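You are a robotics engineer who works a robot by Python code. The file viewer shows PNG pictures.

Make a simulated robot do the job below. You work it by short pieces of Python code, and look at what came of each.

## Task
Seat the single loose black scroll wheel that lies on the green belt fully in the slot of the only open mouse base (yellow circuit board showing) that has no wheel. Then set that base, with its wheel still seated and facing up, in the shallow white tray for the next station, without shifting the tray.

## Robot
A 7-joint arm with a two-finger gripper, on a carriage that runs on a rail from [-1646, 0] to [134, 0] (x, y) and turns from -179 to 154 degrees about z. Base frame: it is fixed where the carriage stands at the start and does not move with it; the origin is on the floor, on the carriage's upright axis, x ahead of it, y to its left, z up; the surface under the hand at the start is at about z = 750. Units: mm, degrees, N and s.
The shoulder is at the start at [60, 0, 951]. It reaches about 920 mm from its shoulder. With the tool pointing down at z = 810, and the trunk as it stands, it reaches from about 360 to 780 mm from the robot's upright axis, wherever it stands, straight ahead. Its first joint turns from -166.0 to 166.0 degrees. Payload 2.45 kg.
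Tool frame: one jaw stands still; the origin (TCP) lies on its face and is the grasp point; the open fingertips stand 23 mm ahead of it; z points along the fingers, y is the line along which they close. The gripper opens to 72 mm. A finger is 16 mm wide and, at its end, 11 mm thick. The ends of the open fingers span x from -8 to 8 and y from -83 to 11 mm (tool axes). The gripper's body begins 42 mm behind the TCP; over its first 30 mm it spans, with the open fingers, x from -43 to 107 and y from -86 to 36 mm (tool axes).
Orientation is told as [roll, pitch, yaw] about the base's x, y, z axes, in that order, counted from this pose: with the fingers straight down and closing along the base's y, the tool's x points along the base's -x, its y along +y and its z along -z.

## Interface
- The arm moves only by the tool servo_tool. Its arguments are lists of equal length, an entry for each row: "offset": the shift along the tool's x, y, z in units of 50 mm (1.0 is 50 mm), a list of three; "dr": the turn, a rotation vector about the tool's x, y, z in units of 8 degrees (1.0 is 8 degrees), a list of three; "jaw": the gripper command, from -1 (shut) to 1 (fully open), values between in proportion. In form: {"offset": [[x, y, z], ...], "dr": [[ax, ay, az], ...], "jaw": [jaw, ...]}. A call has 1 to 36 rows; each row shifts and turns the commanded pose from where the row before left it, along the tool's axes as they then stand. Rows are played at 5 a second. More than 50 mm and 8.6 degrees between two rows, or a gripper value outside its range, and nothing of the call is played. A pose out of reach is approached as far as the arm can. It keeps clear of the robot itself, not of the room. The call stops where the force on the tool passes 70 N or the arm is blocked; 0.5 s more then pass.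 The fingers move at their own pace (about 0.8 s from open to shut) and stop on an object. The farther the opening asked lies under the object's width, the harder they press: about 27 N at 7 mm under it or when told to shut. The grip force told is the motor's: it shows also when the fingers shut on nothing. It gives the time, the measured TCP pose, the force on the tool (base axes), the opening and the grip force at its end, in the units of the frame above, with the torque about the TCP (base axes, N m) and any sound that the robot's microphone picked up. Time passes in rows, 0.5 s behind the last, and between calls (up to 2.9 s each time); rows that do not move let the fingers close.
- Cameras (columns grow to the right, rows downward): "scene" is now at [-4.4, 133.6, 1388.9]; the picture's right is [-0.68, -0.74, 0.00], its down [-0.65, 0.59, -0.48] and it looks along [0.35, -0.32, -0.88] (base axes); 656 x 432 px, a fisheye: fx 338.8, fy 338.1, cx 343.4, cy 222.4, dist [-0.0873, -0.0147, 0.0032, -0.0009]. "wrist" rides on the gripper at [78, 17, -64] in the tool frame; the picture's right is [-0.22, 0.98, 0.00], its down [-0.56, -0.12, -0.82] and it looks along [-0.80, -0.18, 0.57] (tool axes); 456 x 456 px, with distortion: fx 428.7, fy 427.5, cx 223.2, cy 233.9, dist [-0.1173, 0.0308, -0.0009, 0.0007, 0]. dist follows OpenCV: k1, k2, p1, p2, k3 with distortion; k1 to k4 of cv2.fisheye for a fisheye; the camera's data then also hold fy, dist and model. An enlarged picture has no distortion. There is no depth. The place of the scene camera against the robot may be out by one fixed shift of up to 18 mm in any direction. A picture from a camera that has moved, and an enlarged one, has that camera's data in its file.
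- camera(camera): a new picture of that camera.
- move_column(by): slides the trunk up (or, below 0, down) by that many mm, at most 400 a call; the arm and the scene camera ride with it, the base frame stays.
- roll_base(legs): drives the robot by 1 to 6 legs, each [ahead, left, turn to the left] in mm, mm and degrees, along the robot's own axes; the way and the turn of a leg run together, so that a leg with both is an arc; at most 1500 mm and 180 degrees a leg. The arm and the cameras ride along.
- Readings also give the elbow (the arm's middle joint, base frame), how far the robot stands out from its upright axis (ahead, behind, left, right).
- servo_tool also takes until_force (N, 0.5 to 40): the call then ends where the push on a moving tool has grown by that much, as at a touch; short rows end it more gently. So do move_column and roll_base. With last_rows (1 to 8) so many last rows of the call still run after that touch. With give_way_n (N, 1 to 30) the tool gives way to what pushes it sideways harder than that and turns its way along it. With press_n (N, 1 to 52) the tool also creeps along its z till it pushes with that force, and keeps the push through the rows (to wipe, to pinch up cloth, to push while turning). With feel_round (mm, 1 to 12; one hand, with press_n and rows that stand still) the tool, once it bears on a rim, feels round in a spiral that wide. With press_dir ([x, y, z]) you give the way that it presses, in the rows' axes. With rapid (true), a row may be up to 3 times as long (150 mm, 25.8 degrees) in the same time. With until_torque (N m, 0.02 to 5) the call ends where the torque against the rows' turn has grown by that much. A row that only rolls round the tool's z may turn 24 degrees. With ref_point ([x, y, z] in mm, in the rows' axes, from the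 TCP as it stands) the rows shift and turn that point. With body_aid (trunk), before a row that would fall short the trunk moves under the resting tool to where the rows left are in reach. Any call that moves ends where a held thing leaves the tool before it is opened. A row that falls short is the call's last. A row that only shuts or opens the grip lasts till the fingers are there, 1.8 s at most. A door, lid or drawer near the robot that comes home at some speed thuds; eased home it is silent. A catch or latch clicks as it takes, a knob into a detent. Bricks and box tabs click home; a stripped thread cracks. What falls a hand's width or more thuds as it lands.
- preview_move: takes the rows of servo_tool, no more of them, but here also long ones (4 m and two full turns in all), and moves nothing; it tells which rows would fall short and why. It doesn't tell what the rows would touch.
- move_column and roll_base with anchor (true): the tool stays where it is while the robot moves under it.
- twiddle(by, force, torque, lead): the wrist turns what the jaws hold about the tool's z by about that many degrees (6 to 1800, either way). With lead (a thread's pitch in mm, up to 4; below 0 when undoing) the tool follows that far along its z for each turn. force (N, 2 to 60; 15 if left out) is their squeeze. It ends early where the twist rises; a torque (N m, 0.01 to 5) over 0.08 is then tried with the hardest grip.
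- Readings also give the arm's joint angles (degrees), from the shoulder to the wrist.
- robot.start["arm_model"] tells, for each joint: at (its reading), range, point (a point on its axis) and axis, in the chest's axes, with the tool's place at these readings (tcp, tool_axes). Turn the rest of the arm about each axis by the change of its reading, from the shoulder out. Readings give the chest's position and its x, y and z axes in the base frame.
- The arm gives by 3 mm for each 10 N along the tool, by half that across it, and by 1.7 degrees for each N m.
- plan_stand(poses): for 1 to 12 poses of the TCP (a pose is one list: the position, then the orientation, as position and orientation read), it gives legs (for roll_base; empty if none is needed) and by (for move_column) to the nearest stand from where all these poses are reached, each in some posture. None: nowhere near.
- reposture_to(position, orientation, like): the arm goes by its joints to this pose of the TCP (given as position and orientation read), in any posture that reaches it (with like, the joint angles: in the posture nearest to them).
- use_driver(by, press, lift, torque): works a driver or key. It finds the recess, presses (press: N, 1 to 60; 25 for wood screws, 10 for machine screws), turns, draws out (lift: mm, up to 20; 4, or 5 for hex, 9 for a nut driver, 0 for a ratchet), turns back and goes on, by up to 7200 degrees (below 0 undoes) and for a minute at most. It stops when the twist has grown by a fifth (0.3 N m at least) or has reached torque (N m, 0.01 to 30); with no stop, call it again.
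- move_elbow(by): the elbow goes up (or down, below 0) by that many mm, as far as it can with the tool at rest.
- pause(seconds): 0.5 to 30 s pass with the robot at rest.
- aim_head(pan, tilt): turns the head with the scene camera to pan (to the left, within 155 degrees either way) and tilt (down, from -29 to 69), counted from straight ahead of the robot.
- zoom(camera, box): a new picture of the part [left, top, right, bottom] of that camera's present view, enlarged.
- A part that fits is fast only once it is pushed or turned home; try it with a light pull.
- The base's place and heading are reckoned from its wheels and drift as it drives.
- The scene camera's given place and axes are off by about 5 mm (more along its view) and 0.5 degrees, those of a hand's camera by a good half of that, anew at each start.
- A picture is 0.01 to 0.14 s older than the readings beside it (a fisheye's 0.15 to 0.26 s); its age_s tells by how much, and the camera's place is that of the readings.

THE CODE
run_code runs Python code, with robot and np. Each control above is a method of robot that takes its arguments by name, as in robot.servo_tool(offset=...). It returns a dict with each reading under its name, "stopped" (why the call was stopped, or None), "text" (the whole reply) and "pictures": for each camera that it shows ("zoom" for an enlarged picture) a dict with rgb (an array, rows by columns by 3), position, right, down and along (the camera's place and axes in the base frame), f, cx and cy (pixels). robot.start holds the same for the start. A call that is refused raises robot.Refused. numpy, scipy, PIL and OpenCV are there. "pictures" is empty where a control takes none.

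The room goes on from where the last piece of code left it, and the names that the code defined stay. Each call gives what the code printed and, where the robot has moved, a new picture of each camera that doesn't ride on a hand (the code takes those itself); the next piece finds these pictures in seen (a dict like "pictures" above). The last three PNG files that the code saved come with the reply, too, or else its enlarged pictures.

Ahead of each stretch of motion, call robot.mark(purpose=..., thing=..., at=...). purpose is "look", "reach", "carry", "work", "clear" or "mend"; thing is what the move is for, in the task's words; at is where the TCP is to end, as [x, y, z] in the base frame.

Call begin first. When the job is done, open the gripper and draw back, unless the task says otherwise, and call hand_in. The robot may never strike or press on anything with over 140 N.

Request:
begin()

```text
The code runs in /workdir/runs/start0.
t: 0.0
position: [524.5, -57.5, 1051.7]
orientation: [-0.1, 0.0, 0.1]
ft_force: [-0.3, 0.2, -0.4]
torque: [0.0, -0.01, 0.0]
finger_gap: 72.0
grip_force: 0.0
joint angles: [6.1, 17.1, -1.2, 96.3, -21.9, 78.8, -29.7]
elbow: [211.4, -18.2, 1326.8]
trunk travel left (down, up): [-434.0, 156.0]
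robot x, y, heading: [-0.8, 1.2, -0.0]
stands out: [586.0, 1856.0, 221.0, 218.0]
chest position: [0.1, 1.1, 950.9]
chest axes: [[1.0, 0.0, 0.0], [0.0, 1.0, 0.0], [0.0, 0.0, 1.0]]
head pan, tilt: [-42.6, 61.3]
at 0 s; pictures: scene
```

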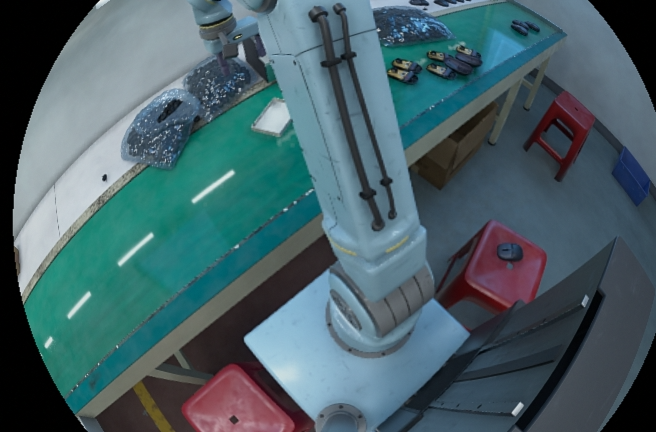

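```python
from PIL import Image
print(robot.start.keys())
print(robot.start["arm_model"])
def save(p,name,scale=1):
    im=Image.fromarray(p['rgb'])
    if scale!=1: im=im.resize((int(im.width*scale),int(im.height*scale)),Image.LANCZOS)
    im.save(name)
def info(p): print({k:v for k,v in p.items() if k!='rgb'}, p['rgb'].shape)
r=robot.camera(camera='wrist'); w0=r['pictures']['wrist']; save(w0,'w0.png',2); info(w0)
r=robot.camera(camera='scene'); s0=r['pictures']['scene']; save(s0,'s0.png',2); info(s0)
r=robot.zoom(camera='scene',box=[370,20,500,106]); z0=r['pictures']['zoom']; save(z0,'z0.png'); info(z0)
```

```text
dict_keys(['stopped', 'text', 't', 'position', 'orientation', 'ft_force', 'torque', 'finger_gap', 'grip_force', 'joint angles', 'elbow', 'trunk travel left (down, up)', 'robot x, y, heading', 'stands out', 'chest position', 'chest axes', 'head pan, tilt', 'pictures', 'arm_model'])
{'at': [6.11, 17.08, -1.19, 96.25, -21.95, 78.77, -29.73], 'range': [[-164.0, 164.0], [-84.0, 118.0], [-147.0, 147.0], [2.0, 147.0], [-164.0, 164.0], [-164.0, 164.0], [-172.0, 172.0]], 'point': [[60.0, 0.0, -168.4], [60.0, 0.0, 0.0], [95.6, -3.8, 116.4], [214.9, -17.4, 376.7], [324.4, -31.3, 370.8], [525.1, -57.4, 283.5], [525.1, -57.4, 213.5]], 'axis': [[0.0, 0.0, -1.0], [0.1065, 0.9943, 0.0], [0.2921, -0.0313, 0.9559], [0.1262, 0.992, -0.0061], [0.9106, -0.1183, -0.3961], [0.4294, 0.7519, -0.5002], [0.0001, 0.0, -1.0]], 'slides': [False, False, False, False, False, False, False], 'tcp': [525.1, -57.4, 101.9], 'tool_axes': [[-1.0, 0.0, -0.0001], [0.0, 1.0, 0.0], [0.0001, 0.0, -1.0]]}
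{'position': array([ 447.7,  -40.2, 1116.9]), 'right': array([0.218 , 0.9759, 0.0024]), 'down': array([ 0.5594, -0.127 ,  0.8191]), 'along': array([ 0.7997, -0.1773, -0.5737]), 'f': 428.7, 'cx': 223.2, 'cy': 233.9, 'fy': 427.5, 'dist': array([-0.1173,  0.0308, -0.0009,  0.0007,  0.    ]), 'model': 'radial', 'age_s': 0.022} (456, 456, 3)
{'position': array([  -4.4,  133.6, 1388.9]), 'right': array([-0.6763, -0.7366,  0.    ]), 'down': array([-0.646 ,  0.5931, -0.4804]), 'along': array([ 0.3539, -0.3249, -0.877 ]), 'f': 338.8, 'cx': 343.4, 'cy': 222.4, 'fy': 338.1, 'dist': array([-0.0873, -0.0147,  0.0032, -0.0009]), 'model': 'fisheye', 'age_s': 0.209} (432, 656, 3)
{'position': array([  -4.4,  133.6, 1388.9]), 'right': array([-0.6763, -0.7366,  0.    ]), 'down': array([-0.646 ,  0.5931, -0.4804]), 'along': array([ 0.3539, -0.3249, -0.877 ]), 'f': 1183.2, 'cx': -98.5, 'cy': 1031.4, 'age_s': 0.209} (656, 656, 3)
at 0 s; pictures: w0.png, s0.png, z0.png
```

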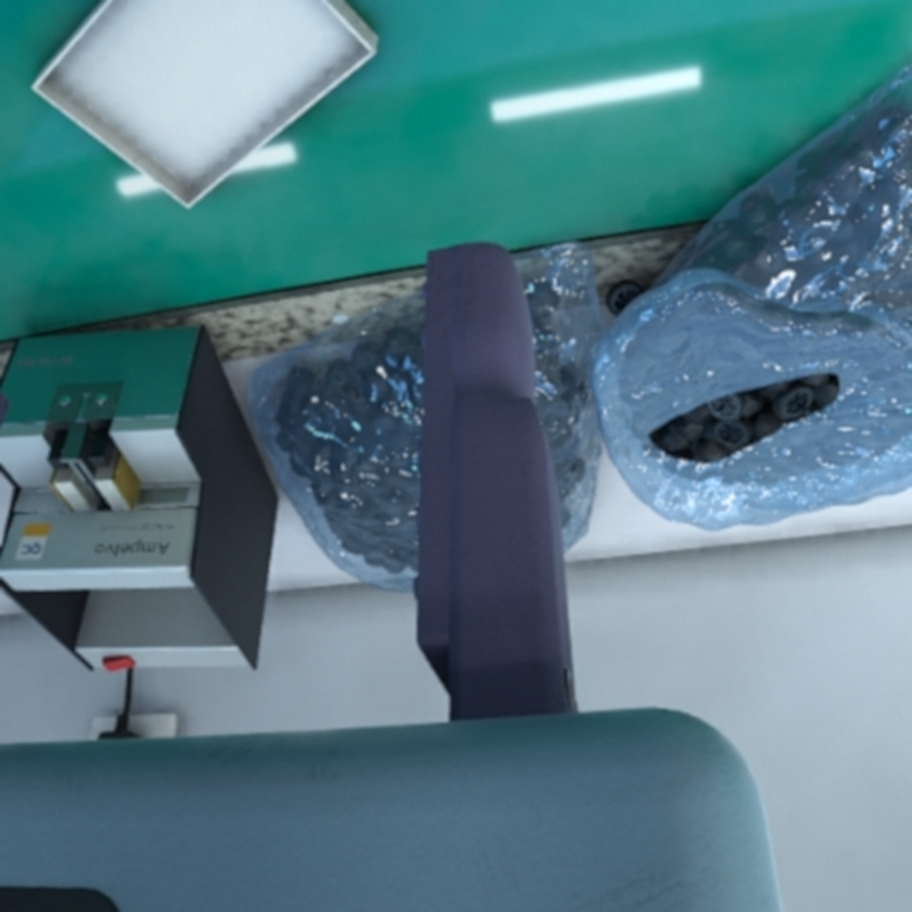

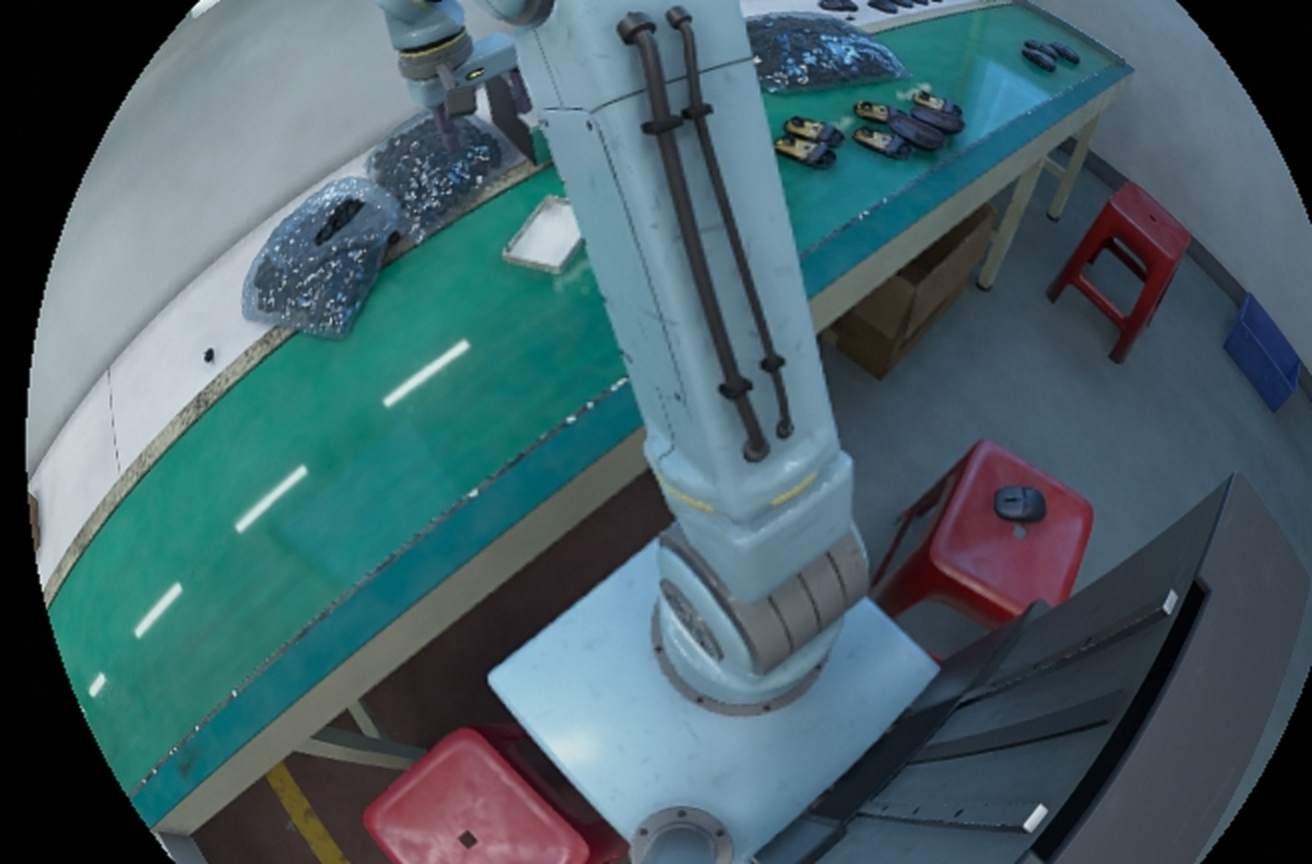

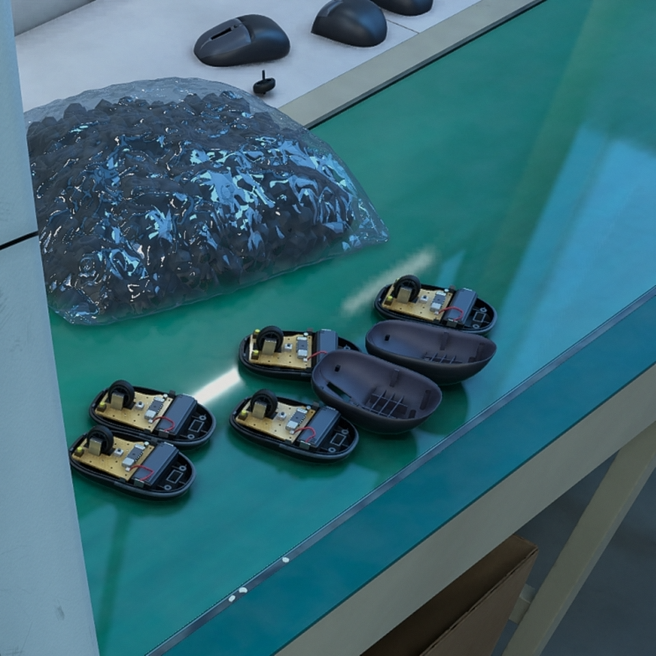

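```python
import cv2
from scipy.spatial.transform import Rotation as Rot
def camR(p): return np.stack([p['right'],p['down'],p['along']],1)  # cam->base
def KK(p): return np.array([[p['f'],0,p['cx']],[0,p.get('fy',p['f']),p['cy']],[0,0,1.]])
def ray(p,uv):
    uv=np.array(uv,float).reshape(-1,1,2); K=KK(p)
    m=p.get('model')
    if m=='fisheye': n=cv2.fisheye.undistortPoints(uv,K,np.array(p['dist'],float))
    elif m is not None: n=cv2.undistortPoints(uv,K,np.array(p['dist'],float))
    else: n=cv2.undistortPoints(uv,K,None)
    n=n.reshape(-1,2); d=np.c_[n,np.ones(len(n))]@camR(p).T
    return d/np.linalg.norm(d,axis=1,keepdims=True)
def onz(p,uv,z):
    d=ray(p,uv); o=np.array(p['position']); t=(z-o[2])/d[:,2]
    return (o+d*t[:,None]).squeeze()
def proj(p,P):
    P=np.array(P,float).reshape(-1,3); c=(P-p['position'])@camR(p); K=KK(p); m=p.get('model')
    if m=='fisheye':
        r=np.hypot(c[:,0],c[:,1]); th=np.arctan2(r,c[:,2]); k=p['dist']
        td=th*(1+k[0]*th**2+k[1]*th**4+k[2]*th**6+k[3]*th**8)
        x=c[:,0]/np.maximum(r,1e-9)*td; y=c[:,1]/np.maximum(r,1e-9)*td
    else:
        x=c[:,0]/c[:,2]; y=c[:,1]/c[:,2]
        if m is not None:
            k1,k2,p1,p2,k3=p['dist']; r2=x*x+y*y; g=1+k1*r2+k2*r2*r2+k3*r2**3
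            x,y=x*g+2*p1*x*y+p2*(r2+2*x*x), y*g+p1*(r2+2*y*y)+2*p2*x*y
        x=np.where(c[:,2]>0,x,1e4)
    return np.c_[K[0,0]*x+K[0,2],K[1,1]*y+K[1,2]]
def ortho(p,xr,yr,z,res):
    # image: up=+x, left=+y
    xs=np.arange(xr[1],xr[0],-res); ys=np.arange(yr[1],yr[0],-res)
    X,Y=np.meshgrid(xs,ys,indexing='ij')
    uv=proj(p,np.c_[X.ravel(),Y.ravel(),np.full(X.size,z)]).astype(np.float32)
    return cv2.remap(p['rgb'],uv[:,0].reshape(X.shape),uv[:,1].reshape(X.shape),cv2.INTER_CUBIC)
def grid(im,xr,yr,res,step):
    im=im.copy()
    for x in np.arange(np.ceil(xr[0]/step)*step,xr[1],step):
        v=int((xr[1]-x)/res); cv2.line(im,(0,v),(12,v),(255,255,0),1); cv2.putText(im,str(int(x)),(14,v+4),0,0.4,(255,255,0),1)
        for y in np.arange(np.ceil(yr[0]/step)*step,yr[1],step):
            u=int((yr[1]-y)/res); cv2.circle(im,(u,v),1,(255,0,0),-1)
    for y in np.arange(np.ceil(yr[0]/step)*step,yr[1],step):
        u=int((yr[1]-y)/res); cv2.line(im,(u,0),(u,12),(255,255,0),1); cv2.putText(im,str(int(y)),(u-12,24),0,0.4,(255,255,0),1)
    return im
xr=(100,1100); yr=(-1000,600)
a=grid(ortho(s0,xr,yr,750,1.5),xr,yr,1.5,100); Image.fromarray(a).save('a.png')
b=grid(ortho(w0,xr,yr,750,1.5),xr,yr,1.5,100); Image.fromarray(b).save('b.png')
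r=robot.zoom(camera='scene',box=[235,80,345,200]); z1=r['pictures']['zoom']; save(z1,'z1.png'); info(z1)
```

```text
{'position': array([  -4.4,  133.6, 1388.9]), 'right': array([-0.6763, -0.7366,  0.    ]), 'down': array([-0.646 ,  0.5931, -0.4804]), 'along': array([ 0.3539, -0.3249, -0.877 ]), 'f': 1582.3, 'cx': 613.1, 'cy': 761.1, 'age_s': 0.209} (656, 656, 3)
at 0 s; pictures: a.png, b.png, z1.png
```

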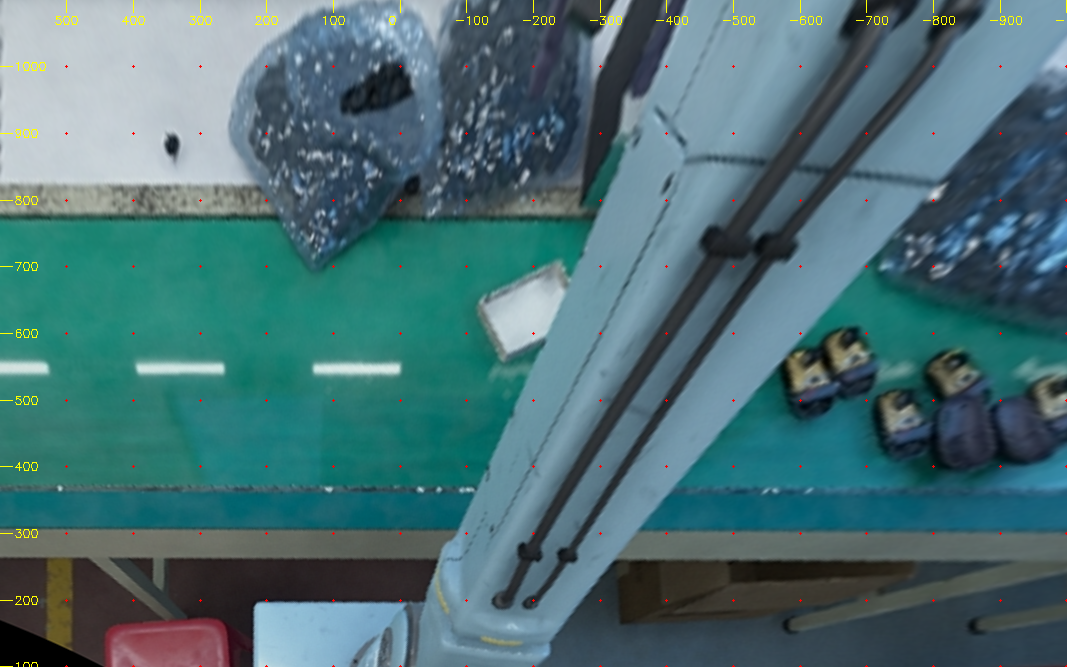

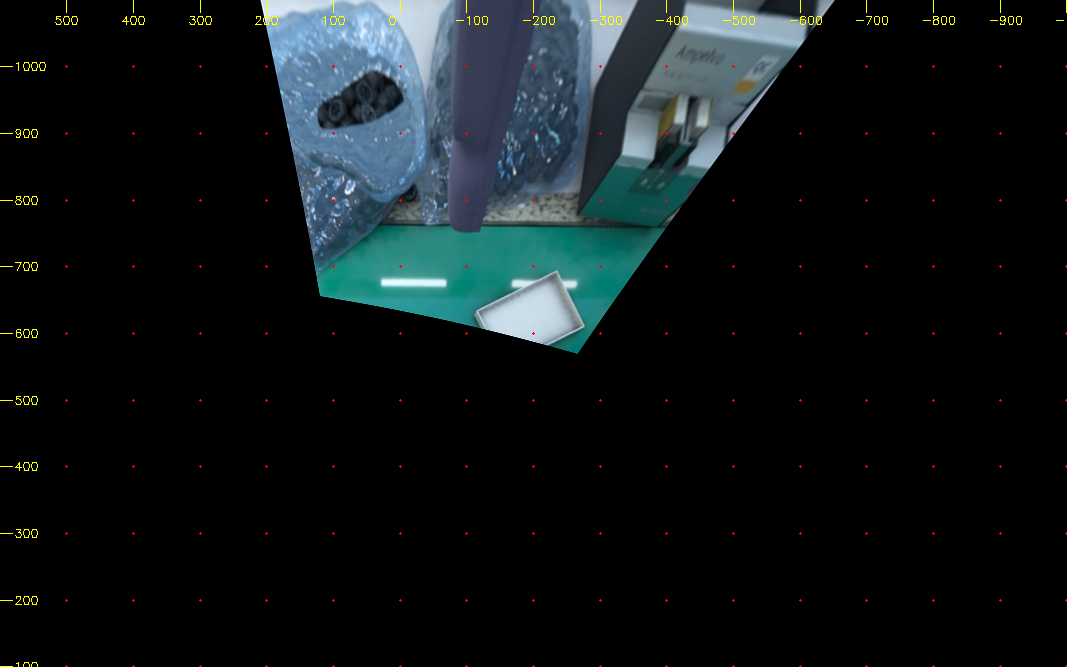

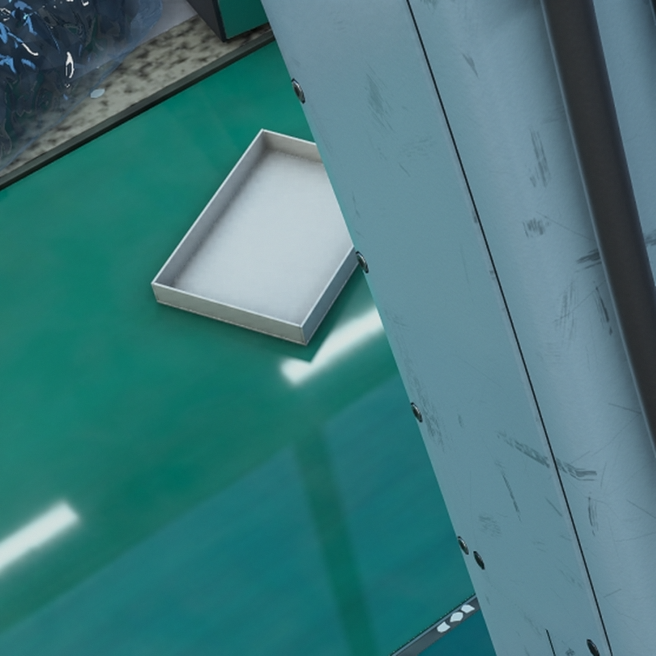

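```python
def zm(cam,box,name,scale=1):
    r=robot.zoom(camera=cam,box=[float(b) for b in box]); z=r['pictures']['zoom']; save(z,name,scale); print(name,'f',z['f'],z['rgb'].shape); return z
z2=zm('scene',[385,50,425,90],'z2.png',1.4)
z3=zm('scene',[90,163,120,193],'z3.png')
z4=zm('wrist',[292,130,332,170],'z4.png',1.4)
```

```text
z2.png f 2447.2 (656, 656, 3)
z3.png f 2447.2 (656, 656, 3)
z4.png f 4743.5 (456, 456, 3)
at 0 s; pictures: z2.png, z3.png, z4.png
```

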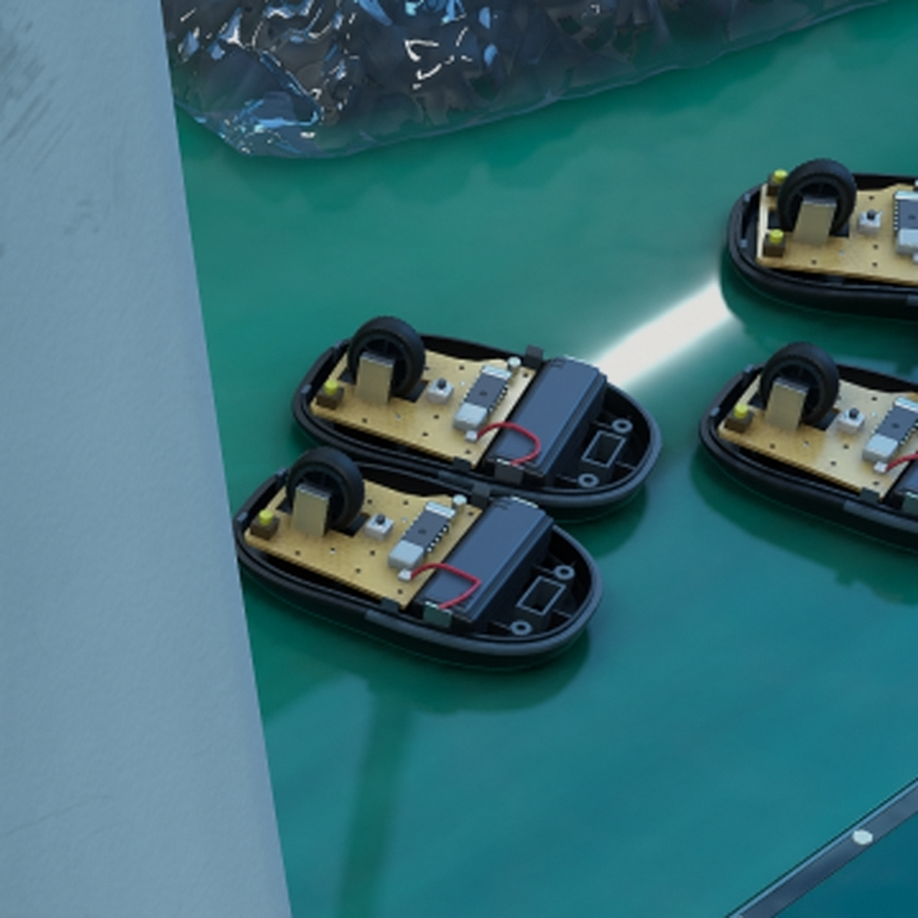

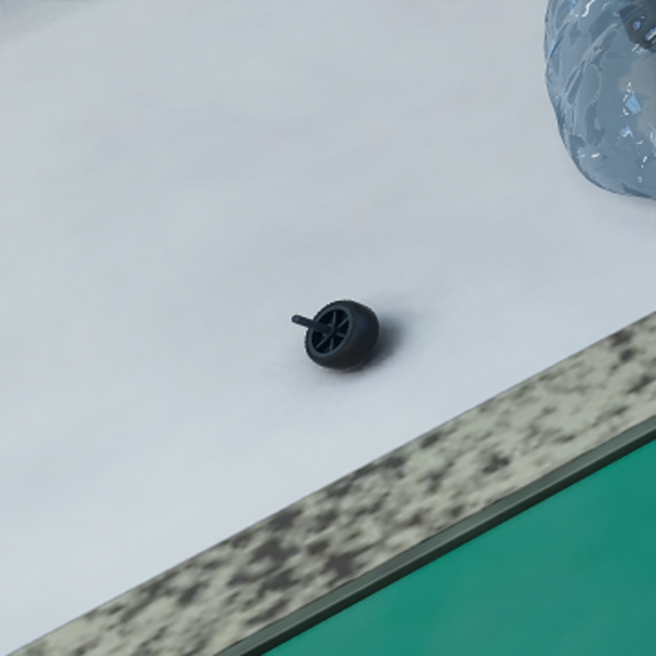

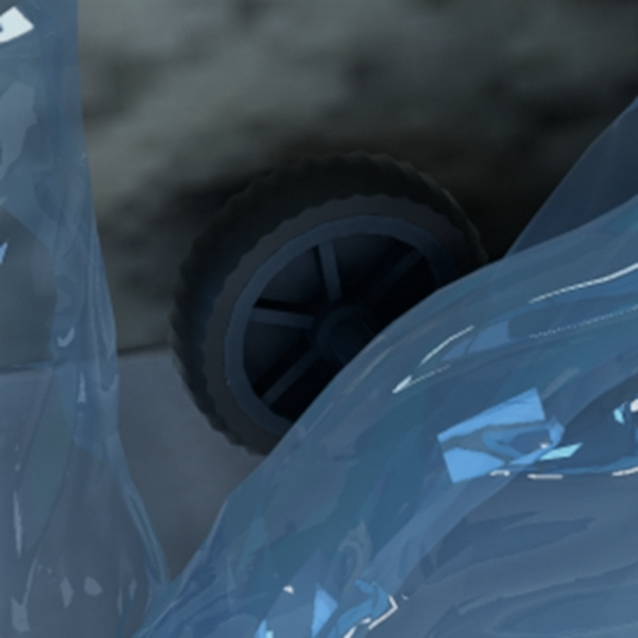

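```python
from scipy.spatial.transform import Slerp
R0=np.diag([-1.,1,-1])
def rpy2R(o): return Rot.from_euler('xyz',o,degrees=True).as_matrix()@R0
def R2rpy(R): return Rot.from_matrix(R@R0.T).as_euler('xyz',degrees=True)
state={'r':robot.start}
def cur(): r=state['r']; return np.array(r['position'],float), rpy2R(r['orientation'])
p,R=cur()
CAM_T=R.T@(w0['position']-p); CAM_R=R.T@camR(w0); print(CAM_T,CAM_R)
def wcam(p,R):
    c=dict(w0); c['position']=p+R@CAM_T; M=R@CAM_R; c['right'],c['down'],c['along']=M[:,0],M[:,1],M[:,2]; return c
def rows_from(poses,start=None):
    p,R=start if start is not None else cur()
    off=[];dr=[]
    for q,Q in poses:
        off.append((R.T@(q-p)/50).tolist()); dr.append((Rot.from_matrix(R.T@Q).as_rotvec(degrees=True)/8).tolist()); p,R=q,Q
    return off,dr
def path(way,vmax=35,wmax=7,start=None,smooth=True,nmin=1):
    # way: list of (pos,R); polyline with eased ends and rounded corners
    p,R=start if start is not None else cur()
    P=[p]+[np.array(w[0],float) for w in way]; Rs=[R]+[w[1] for w in way]
    seg=[max(np.linalg.norm(P[i+1]-P[i])/vmax, np.degrees(Rot.from_matrix(Rs[i].T@Rs[i+1]).magnitude())/wmax,1e-3) for i in range(len(P)-1)]
    T=np.r_[0,np.cumsum(seg)]; L=T[-1]
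    n=max(nmin,int(np.ceil(L)))
    while True:
        w=np.ones(n)
        if smooth:
            for i,f in enumerate([0.35,0.7]):
                if i<n: w[i]=min(w[i],f); w[-1-i]=min(w[-1-i],f)
        if w.sum()>=L-1e-9: break
        n+=1
    s=np.clip(np.cumsum(w)/w.sum()*L,0,L)
    sl=Slerp(T,Rot.from_matrix(np.array(Rs)))
    return [(np.array([np.interp(t,T,np.array(P)[:,k]) for k in range(3)]), sl(t).as_matrix()) for t in s]
def show(r):
    print({k:r.get(k) for k in ['stopped','t','position','orientation','ft_force','torque','finger_gap','grip_force','joint angles','elbow']})
def go(way,jaw,vmax=35,wmax=7,start=None,smooth=True,nmin=1,**kw):
    ps=path(way,vmax,wmax,start,smooth,nmin); off,dr=rows_from(ps,start)
    j=[float(jaw)]*len(off) if np.isscalar(jaw) else list(np.linspace(jaw[0],jaw[1],len(off)))
    r=robot.servo_tool(offset=off,dr=dr,jaw=j,**kw); state['r']=r; print(r['text']); return r
def prev(way,vmax=35,wmax=7,start=None):
    ps=path(way,vmax,wmax,start); off,dr=rows_from(ps,start)
    r=robot.preview_move(offset=off,dr=dr,jaw=[1.0]*len(off)); print(len(off),r['text']); return r
im=a.copy()
cands=[((430,-290,960),(0,20,-20)),((450,-300,980),(0,25,-25)),((400,-280,920),(0,10,-20))]
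for (pp,oo),col in zip(cands,[(255,0,0),(255,255,0),(255,0,255)]):
    c=wcam(np.array(pp,float),rpy2R(oo))
    uv=[(0,330),(0,200),(0,0),(228,0),(455,0),(455,200),(455,330),(285,330),(255,122),(213,125),(210,330)]
    W=onz(c,uv,750); pts=np.c_[(yr[1]-W[:,1])/1.5,(xr[1]-W[:,0])/1.5].astype(np.int32)
    cv2.polylines(im,[pts],True,col,1); print(c['position'],c['along'])
Image.fromarray(im).save('a.png')
```

```text
[ 76.76968885  17.32019291 -65.23032878] [[-0.21970293 -0.55917749 -0.79938934]
 [ 0.97551236 -0.12940555 -0.1776939 ]
 [-0.0041026  -0.81887539  0.57401101]]
[ 389.09913722 -256.68153909 1047.55323858] [ 0.46062007 -0.3567499  -0.81280116]
[ 419.24634844 -266.54861836 1071.56302737] [ 0.36165779 -0.36470732 -0.85806718]
[ 345.52393042 -241.74056789  997.57025008] [ 0.58532848 -0.40214004 -0.70410299]
at 0 s; pictures: a.png
```

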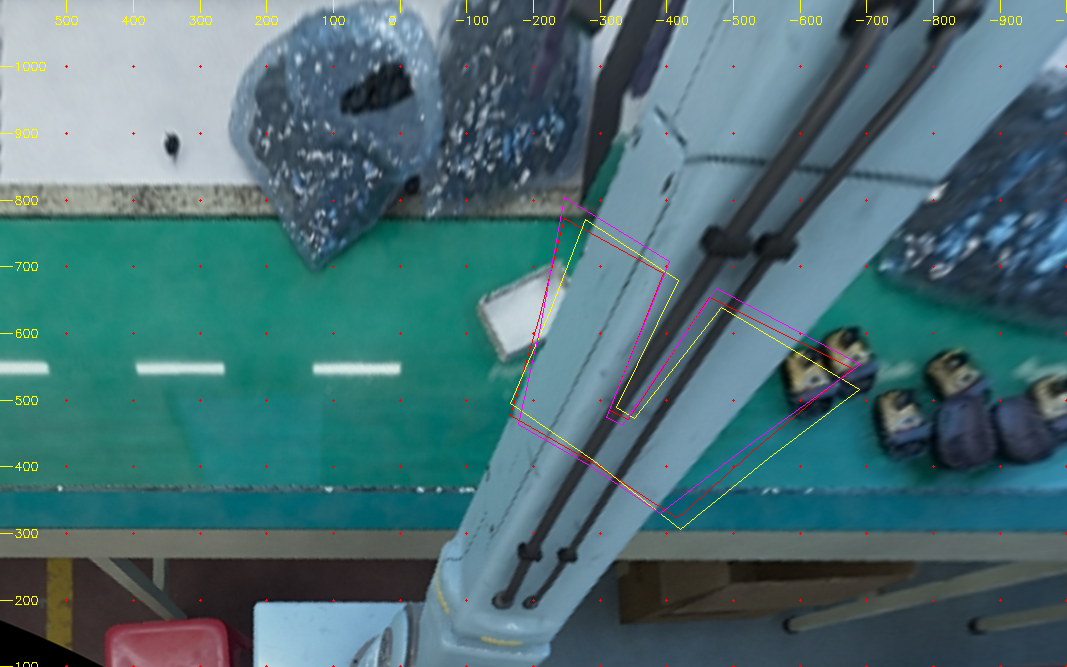

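```python
tp=np.array([430,-275,960.]); tR=rpy2R((0,22,-15))
r=prev([(tp,tR)])
print(r.keys())
```

```text
10 every row is in reach
dict_keys(['stopped', 'text', 'every row is in reach', 'pictures'])
at 0 s; pictures: scene
```

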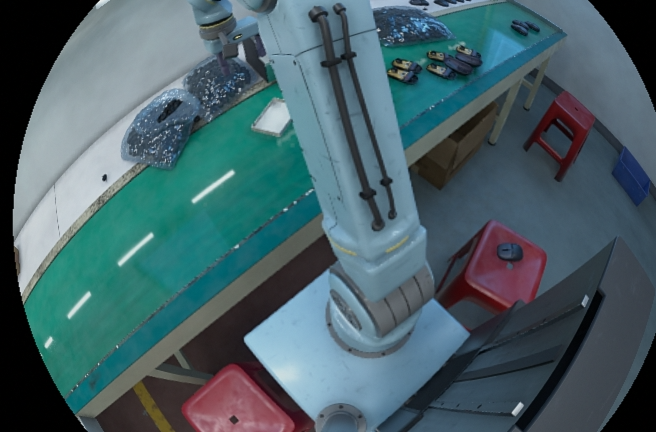

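```python
robot.mark(purpose="look",thing="loose scroll wheel and open mouse base on the belt",at=tp.tolist())
r=go([(tp,tR)],1.0)
w1=robot.camera(camera='wrist')['pictures']['wrist']; save(w1,'w1.png',2); info(w1)
```

```text
t: 2.5
position: [428.0, -273.8, 959.5]
orientation: [-0.1, 21.8, -15.0]
ft_force: [-0.1, -0.3, -0.1]
torque: [0.02, -0.01, -0.03]
finger_gap: 72.0
grip_force: 0.1
joint angles: [25.8, 30.4, -11.6, 95.2, -28.7, 89.7, -47.4]
elbow: [268.3, -109.0, 1280.5]
joints allow a turn about the tool's z of: [330.0, -140.0]
trunk travel left (down, up): [-434.0, 156.0]
robot x, y, heading: [-0.8, 1.2, -0.0]
stands out: [560.0, 1856.0, 221.0, 364.0]
chest position: [-0.0, 1.1, 951.0]
chest axes: [[1.0, 0.0, 0.0001], [0.0, 1.0, 0.0], [-0.0001, 0.0, 1.0]]
head pan, tilt: [-42.6, 61.3]
{'position': array([ 386.5, -244.2, 1048.8]), 'right': array([ 0.4468,  0.8908, -0.0818]), 'down': array([ 0.7643, -0.3325,  0.5526]), 'along': array([ 0.4651, -0.3095, -0.8295]), 'f': 428.7, 'cx': 223.2, 'cy': 233.9, 'fy': 427.5, 'dist': array([-0.1173,  0.0308, -0.0009,  0.0007,  0.    ]), 'model': 'radial', 'age_s': 0.031} (456, 456, 3)
at 2 s; pictures: scene, w1.png
```

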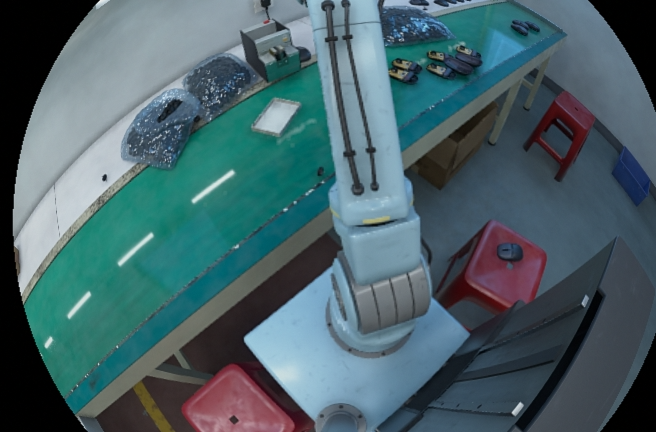

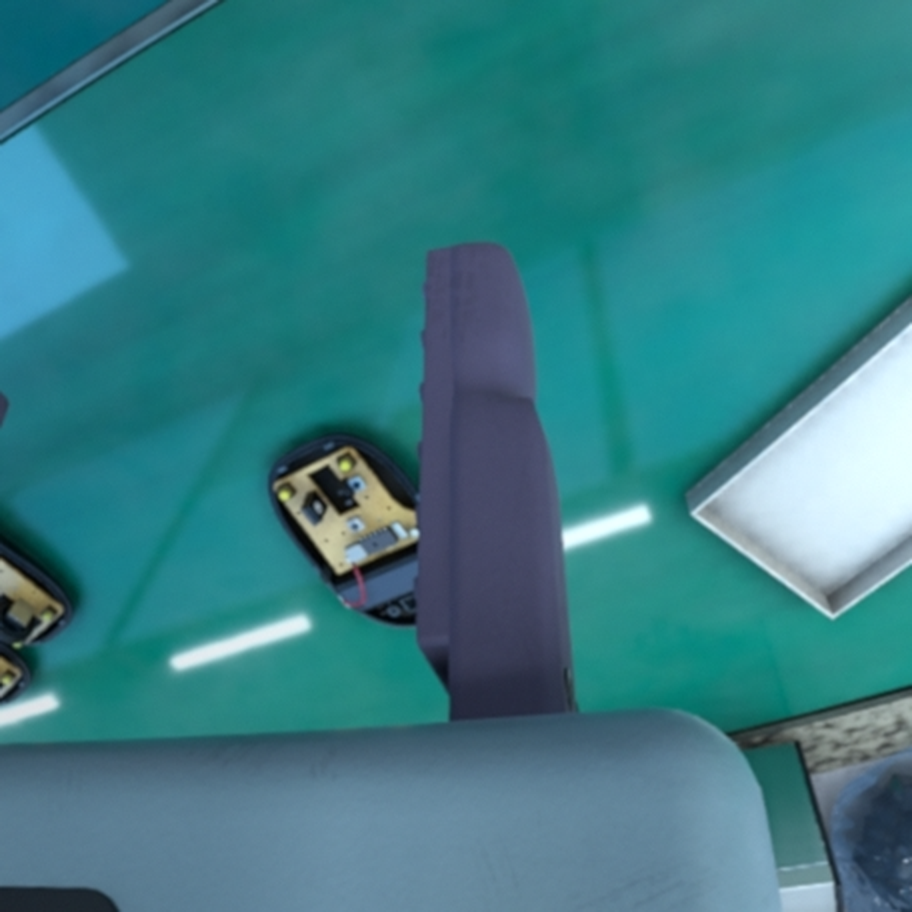

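```python
s1=seen['scene']
zw=zm('scene',[305,156,337,188],'zw.png',1.4)
zb=zm('wrist',[125,210,235,320],'zb.png',2)
zs=zm('wrist',[138,218,194,274],'zs.png',2)
print(onz(s1,(321,172),760), onz(w1,(167,245),760))
```

```text
zw.png f 2447.2 (656, 656, 3)
zb.png f 1753.8 (456, 456, 3)
zs.png f 3460.7 (456, 456, 3)
[ 383.59025178 -151.75940539  760.        ] [ 539.55606613 -400.46313021  760.        ]
at 2 s; pictures: zw.png, zb.png, zs.png
```

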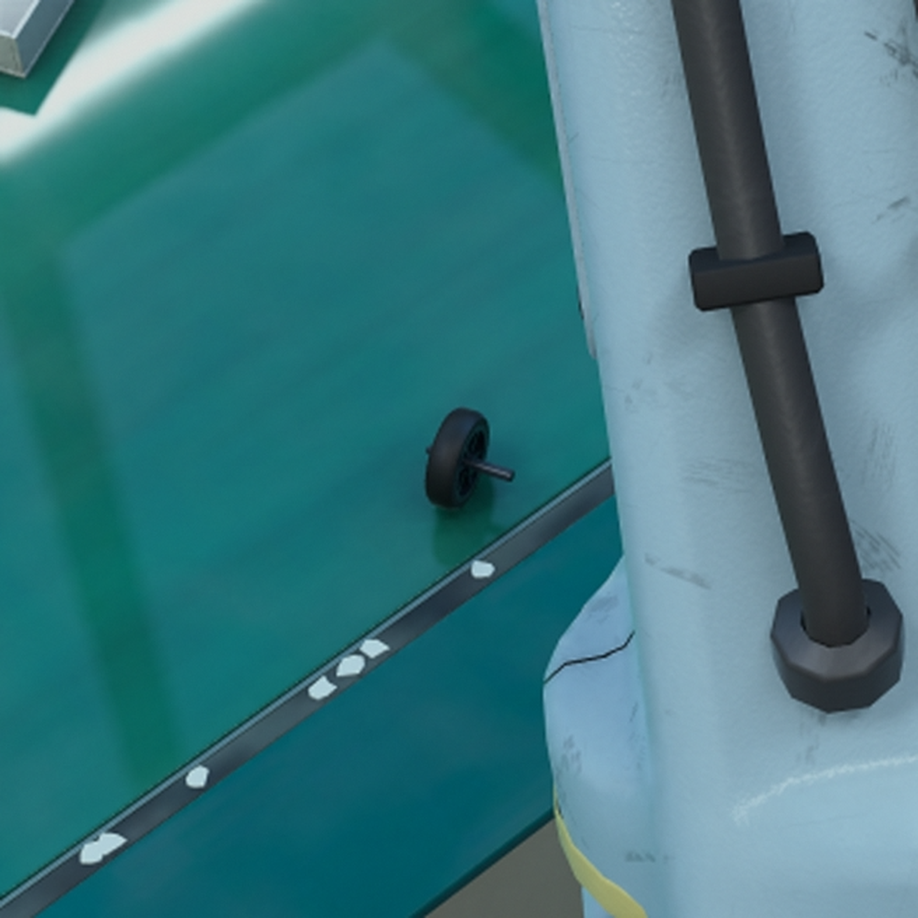

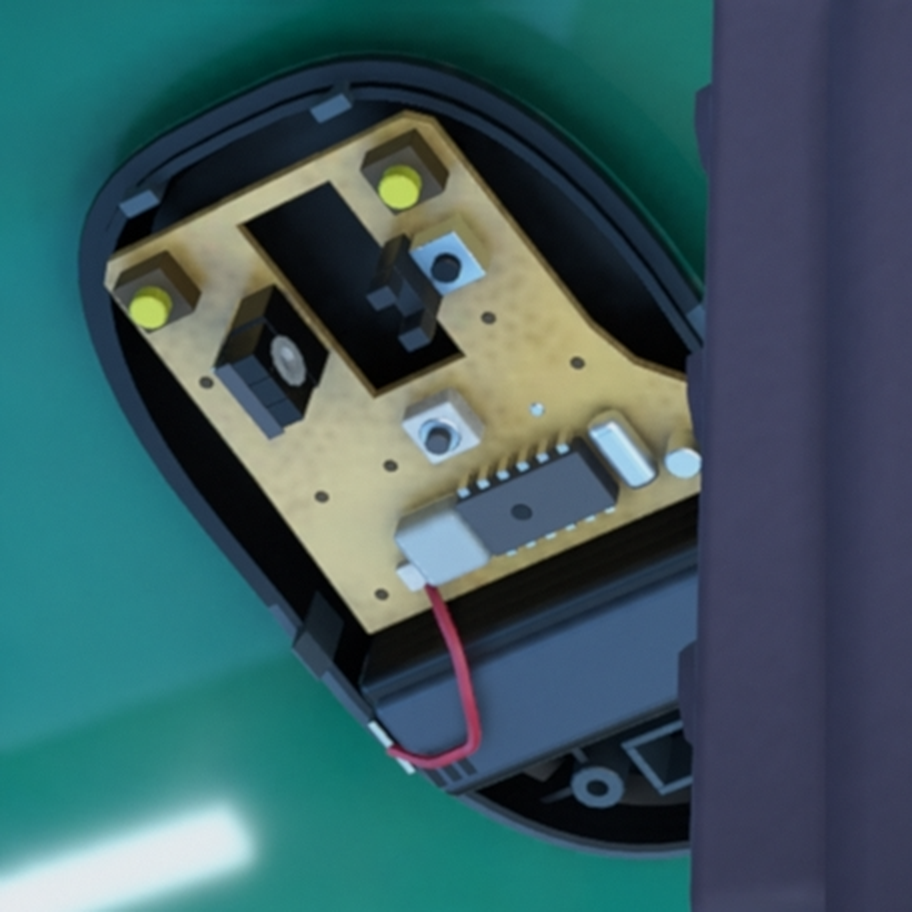

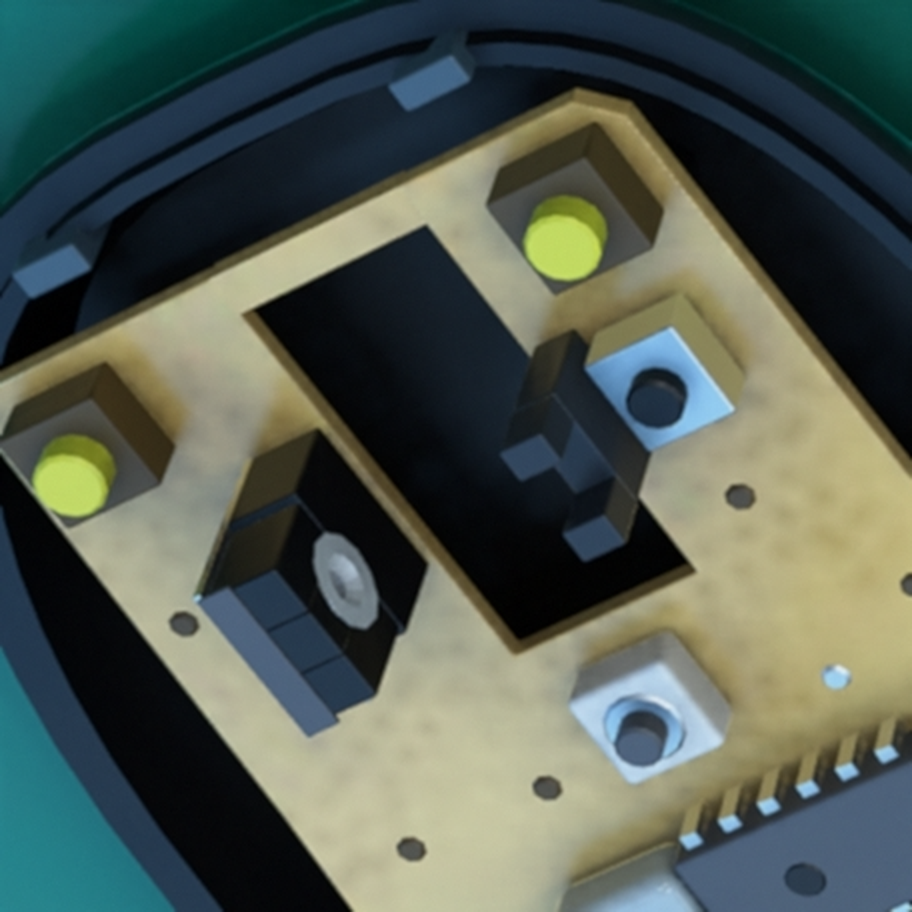

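```python
zf=zm('wrist',[0,280,56,336],'zf.png',2)
ze=zm('wrist',[148,234,182,268],'ze.png',2)
zt=zm('wrist',[335,190,455,315],'zt.png',2)
def enh(p,name,scale=2,gamma=0.55,box=None):
    im=(255*(p['rgb']/255.)**gamma).astype(np.uint8); im=Image.fromarray(im)
    if box: im=im.crop(box)
    im.resize((int(im.width*scale),int(im.height*scale)),Image.BICUBIC).save(name)
enh(ze,'ze.png'); enh(zf,'zf.png',2,0.7)
```

```text
zf.png f 3167.0 (456, 456, 3)
ze.png f 5687.4 (456, 456, 3)
zt.png f 1502.4 (456, 456, 3)
at 2 s; pictures: zt.png, ze.png, zf.png
```

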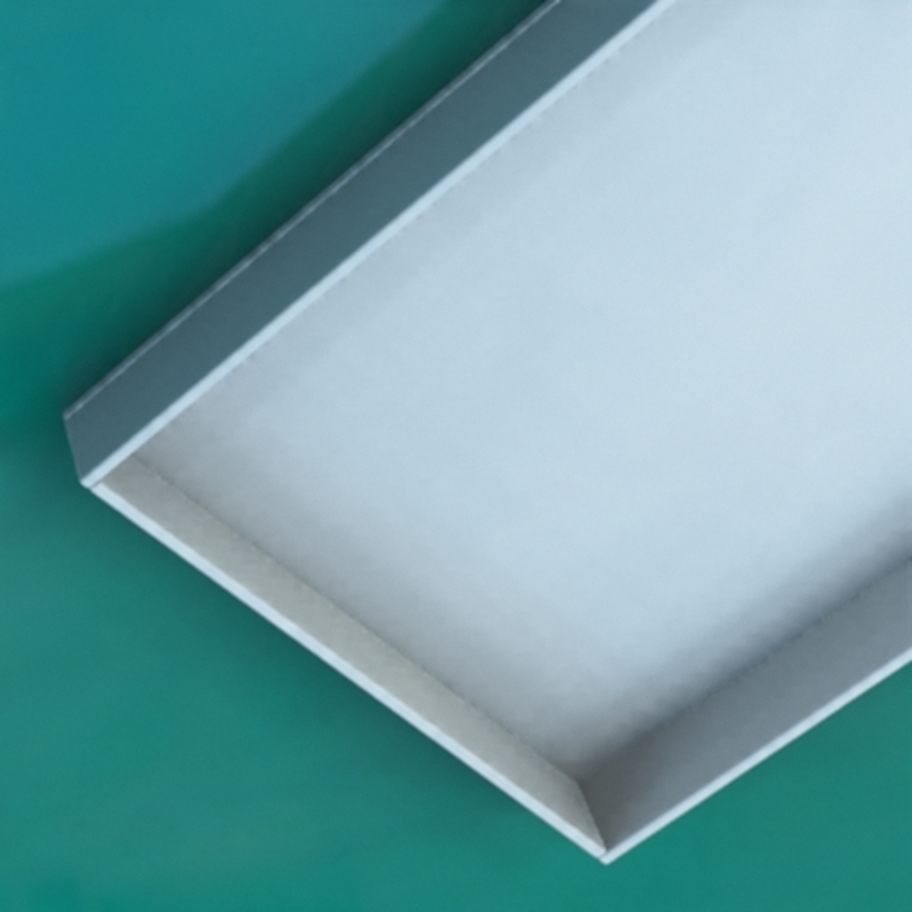

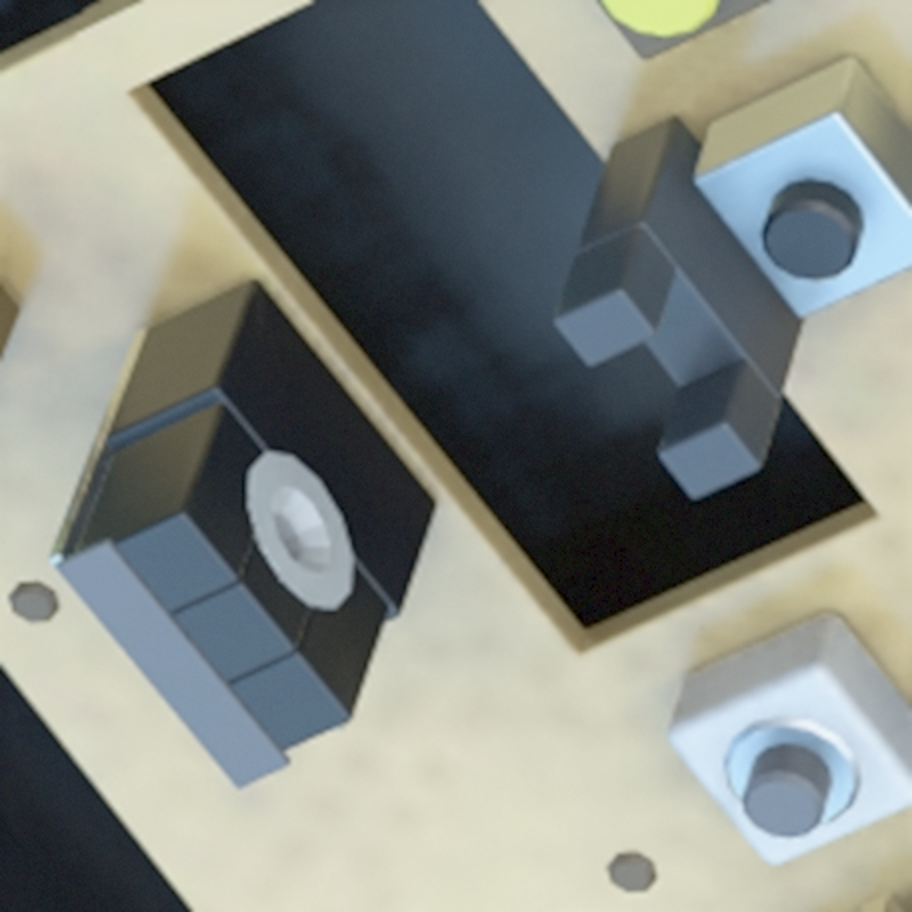

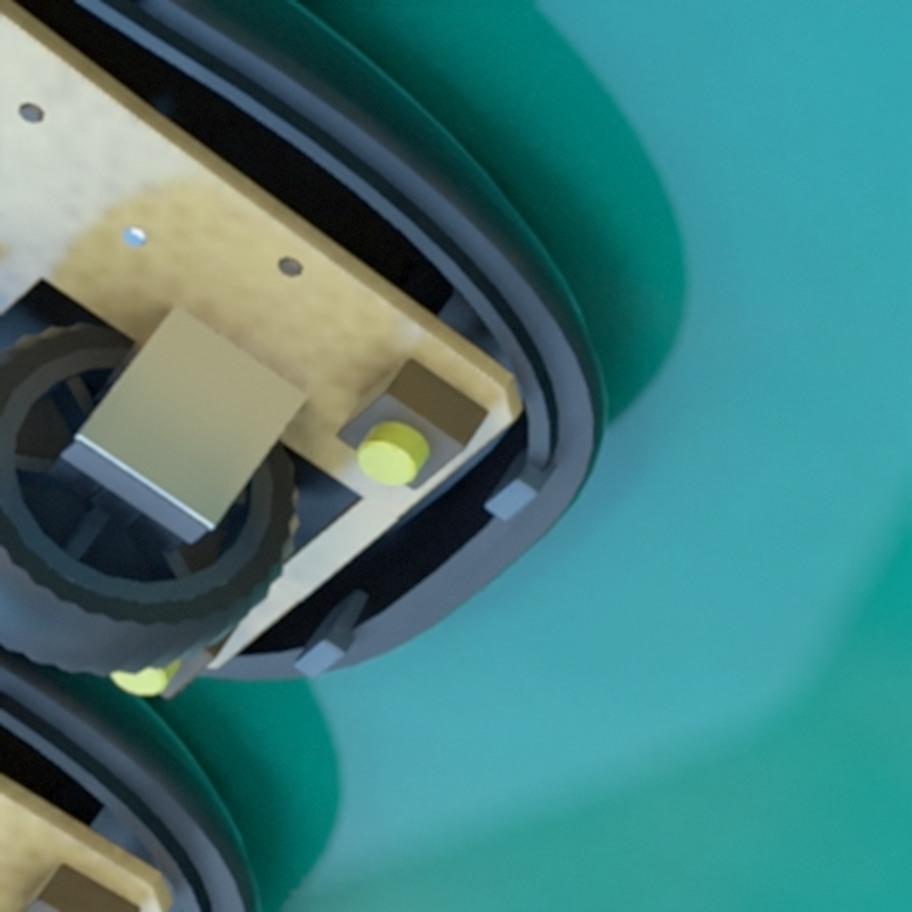

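```python
zt2=zm('scene',[243,85,309,151],'zt2.png',1.5)
enh(zw,'zw_e.png',8,0.6,(280,275,390,385))
enh(z2,'z2_e.png',5,0.7,(160,210,340,410))
```

```text
zt2.png f 2447.2 (656, 656, 3)
at 2 s; pictures: zt2.png, zw_e.png, z2_e.png
```

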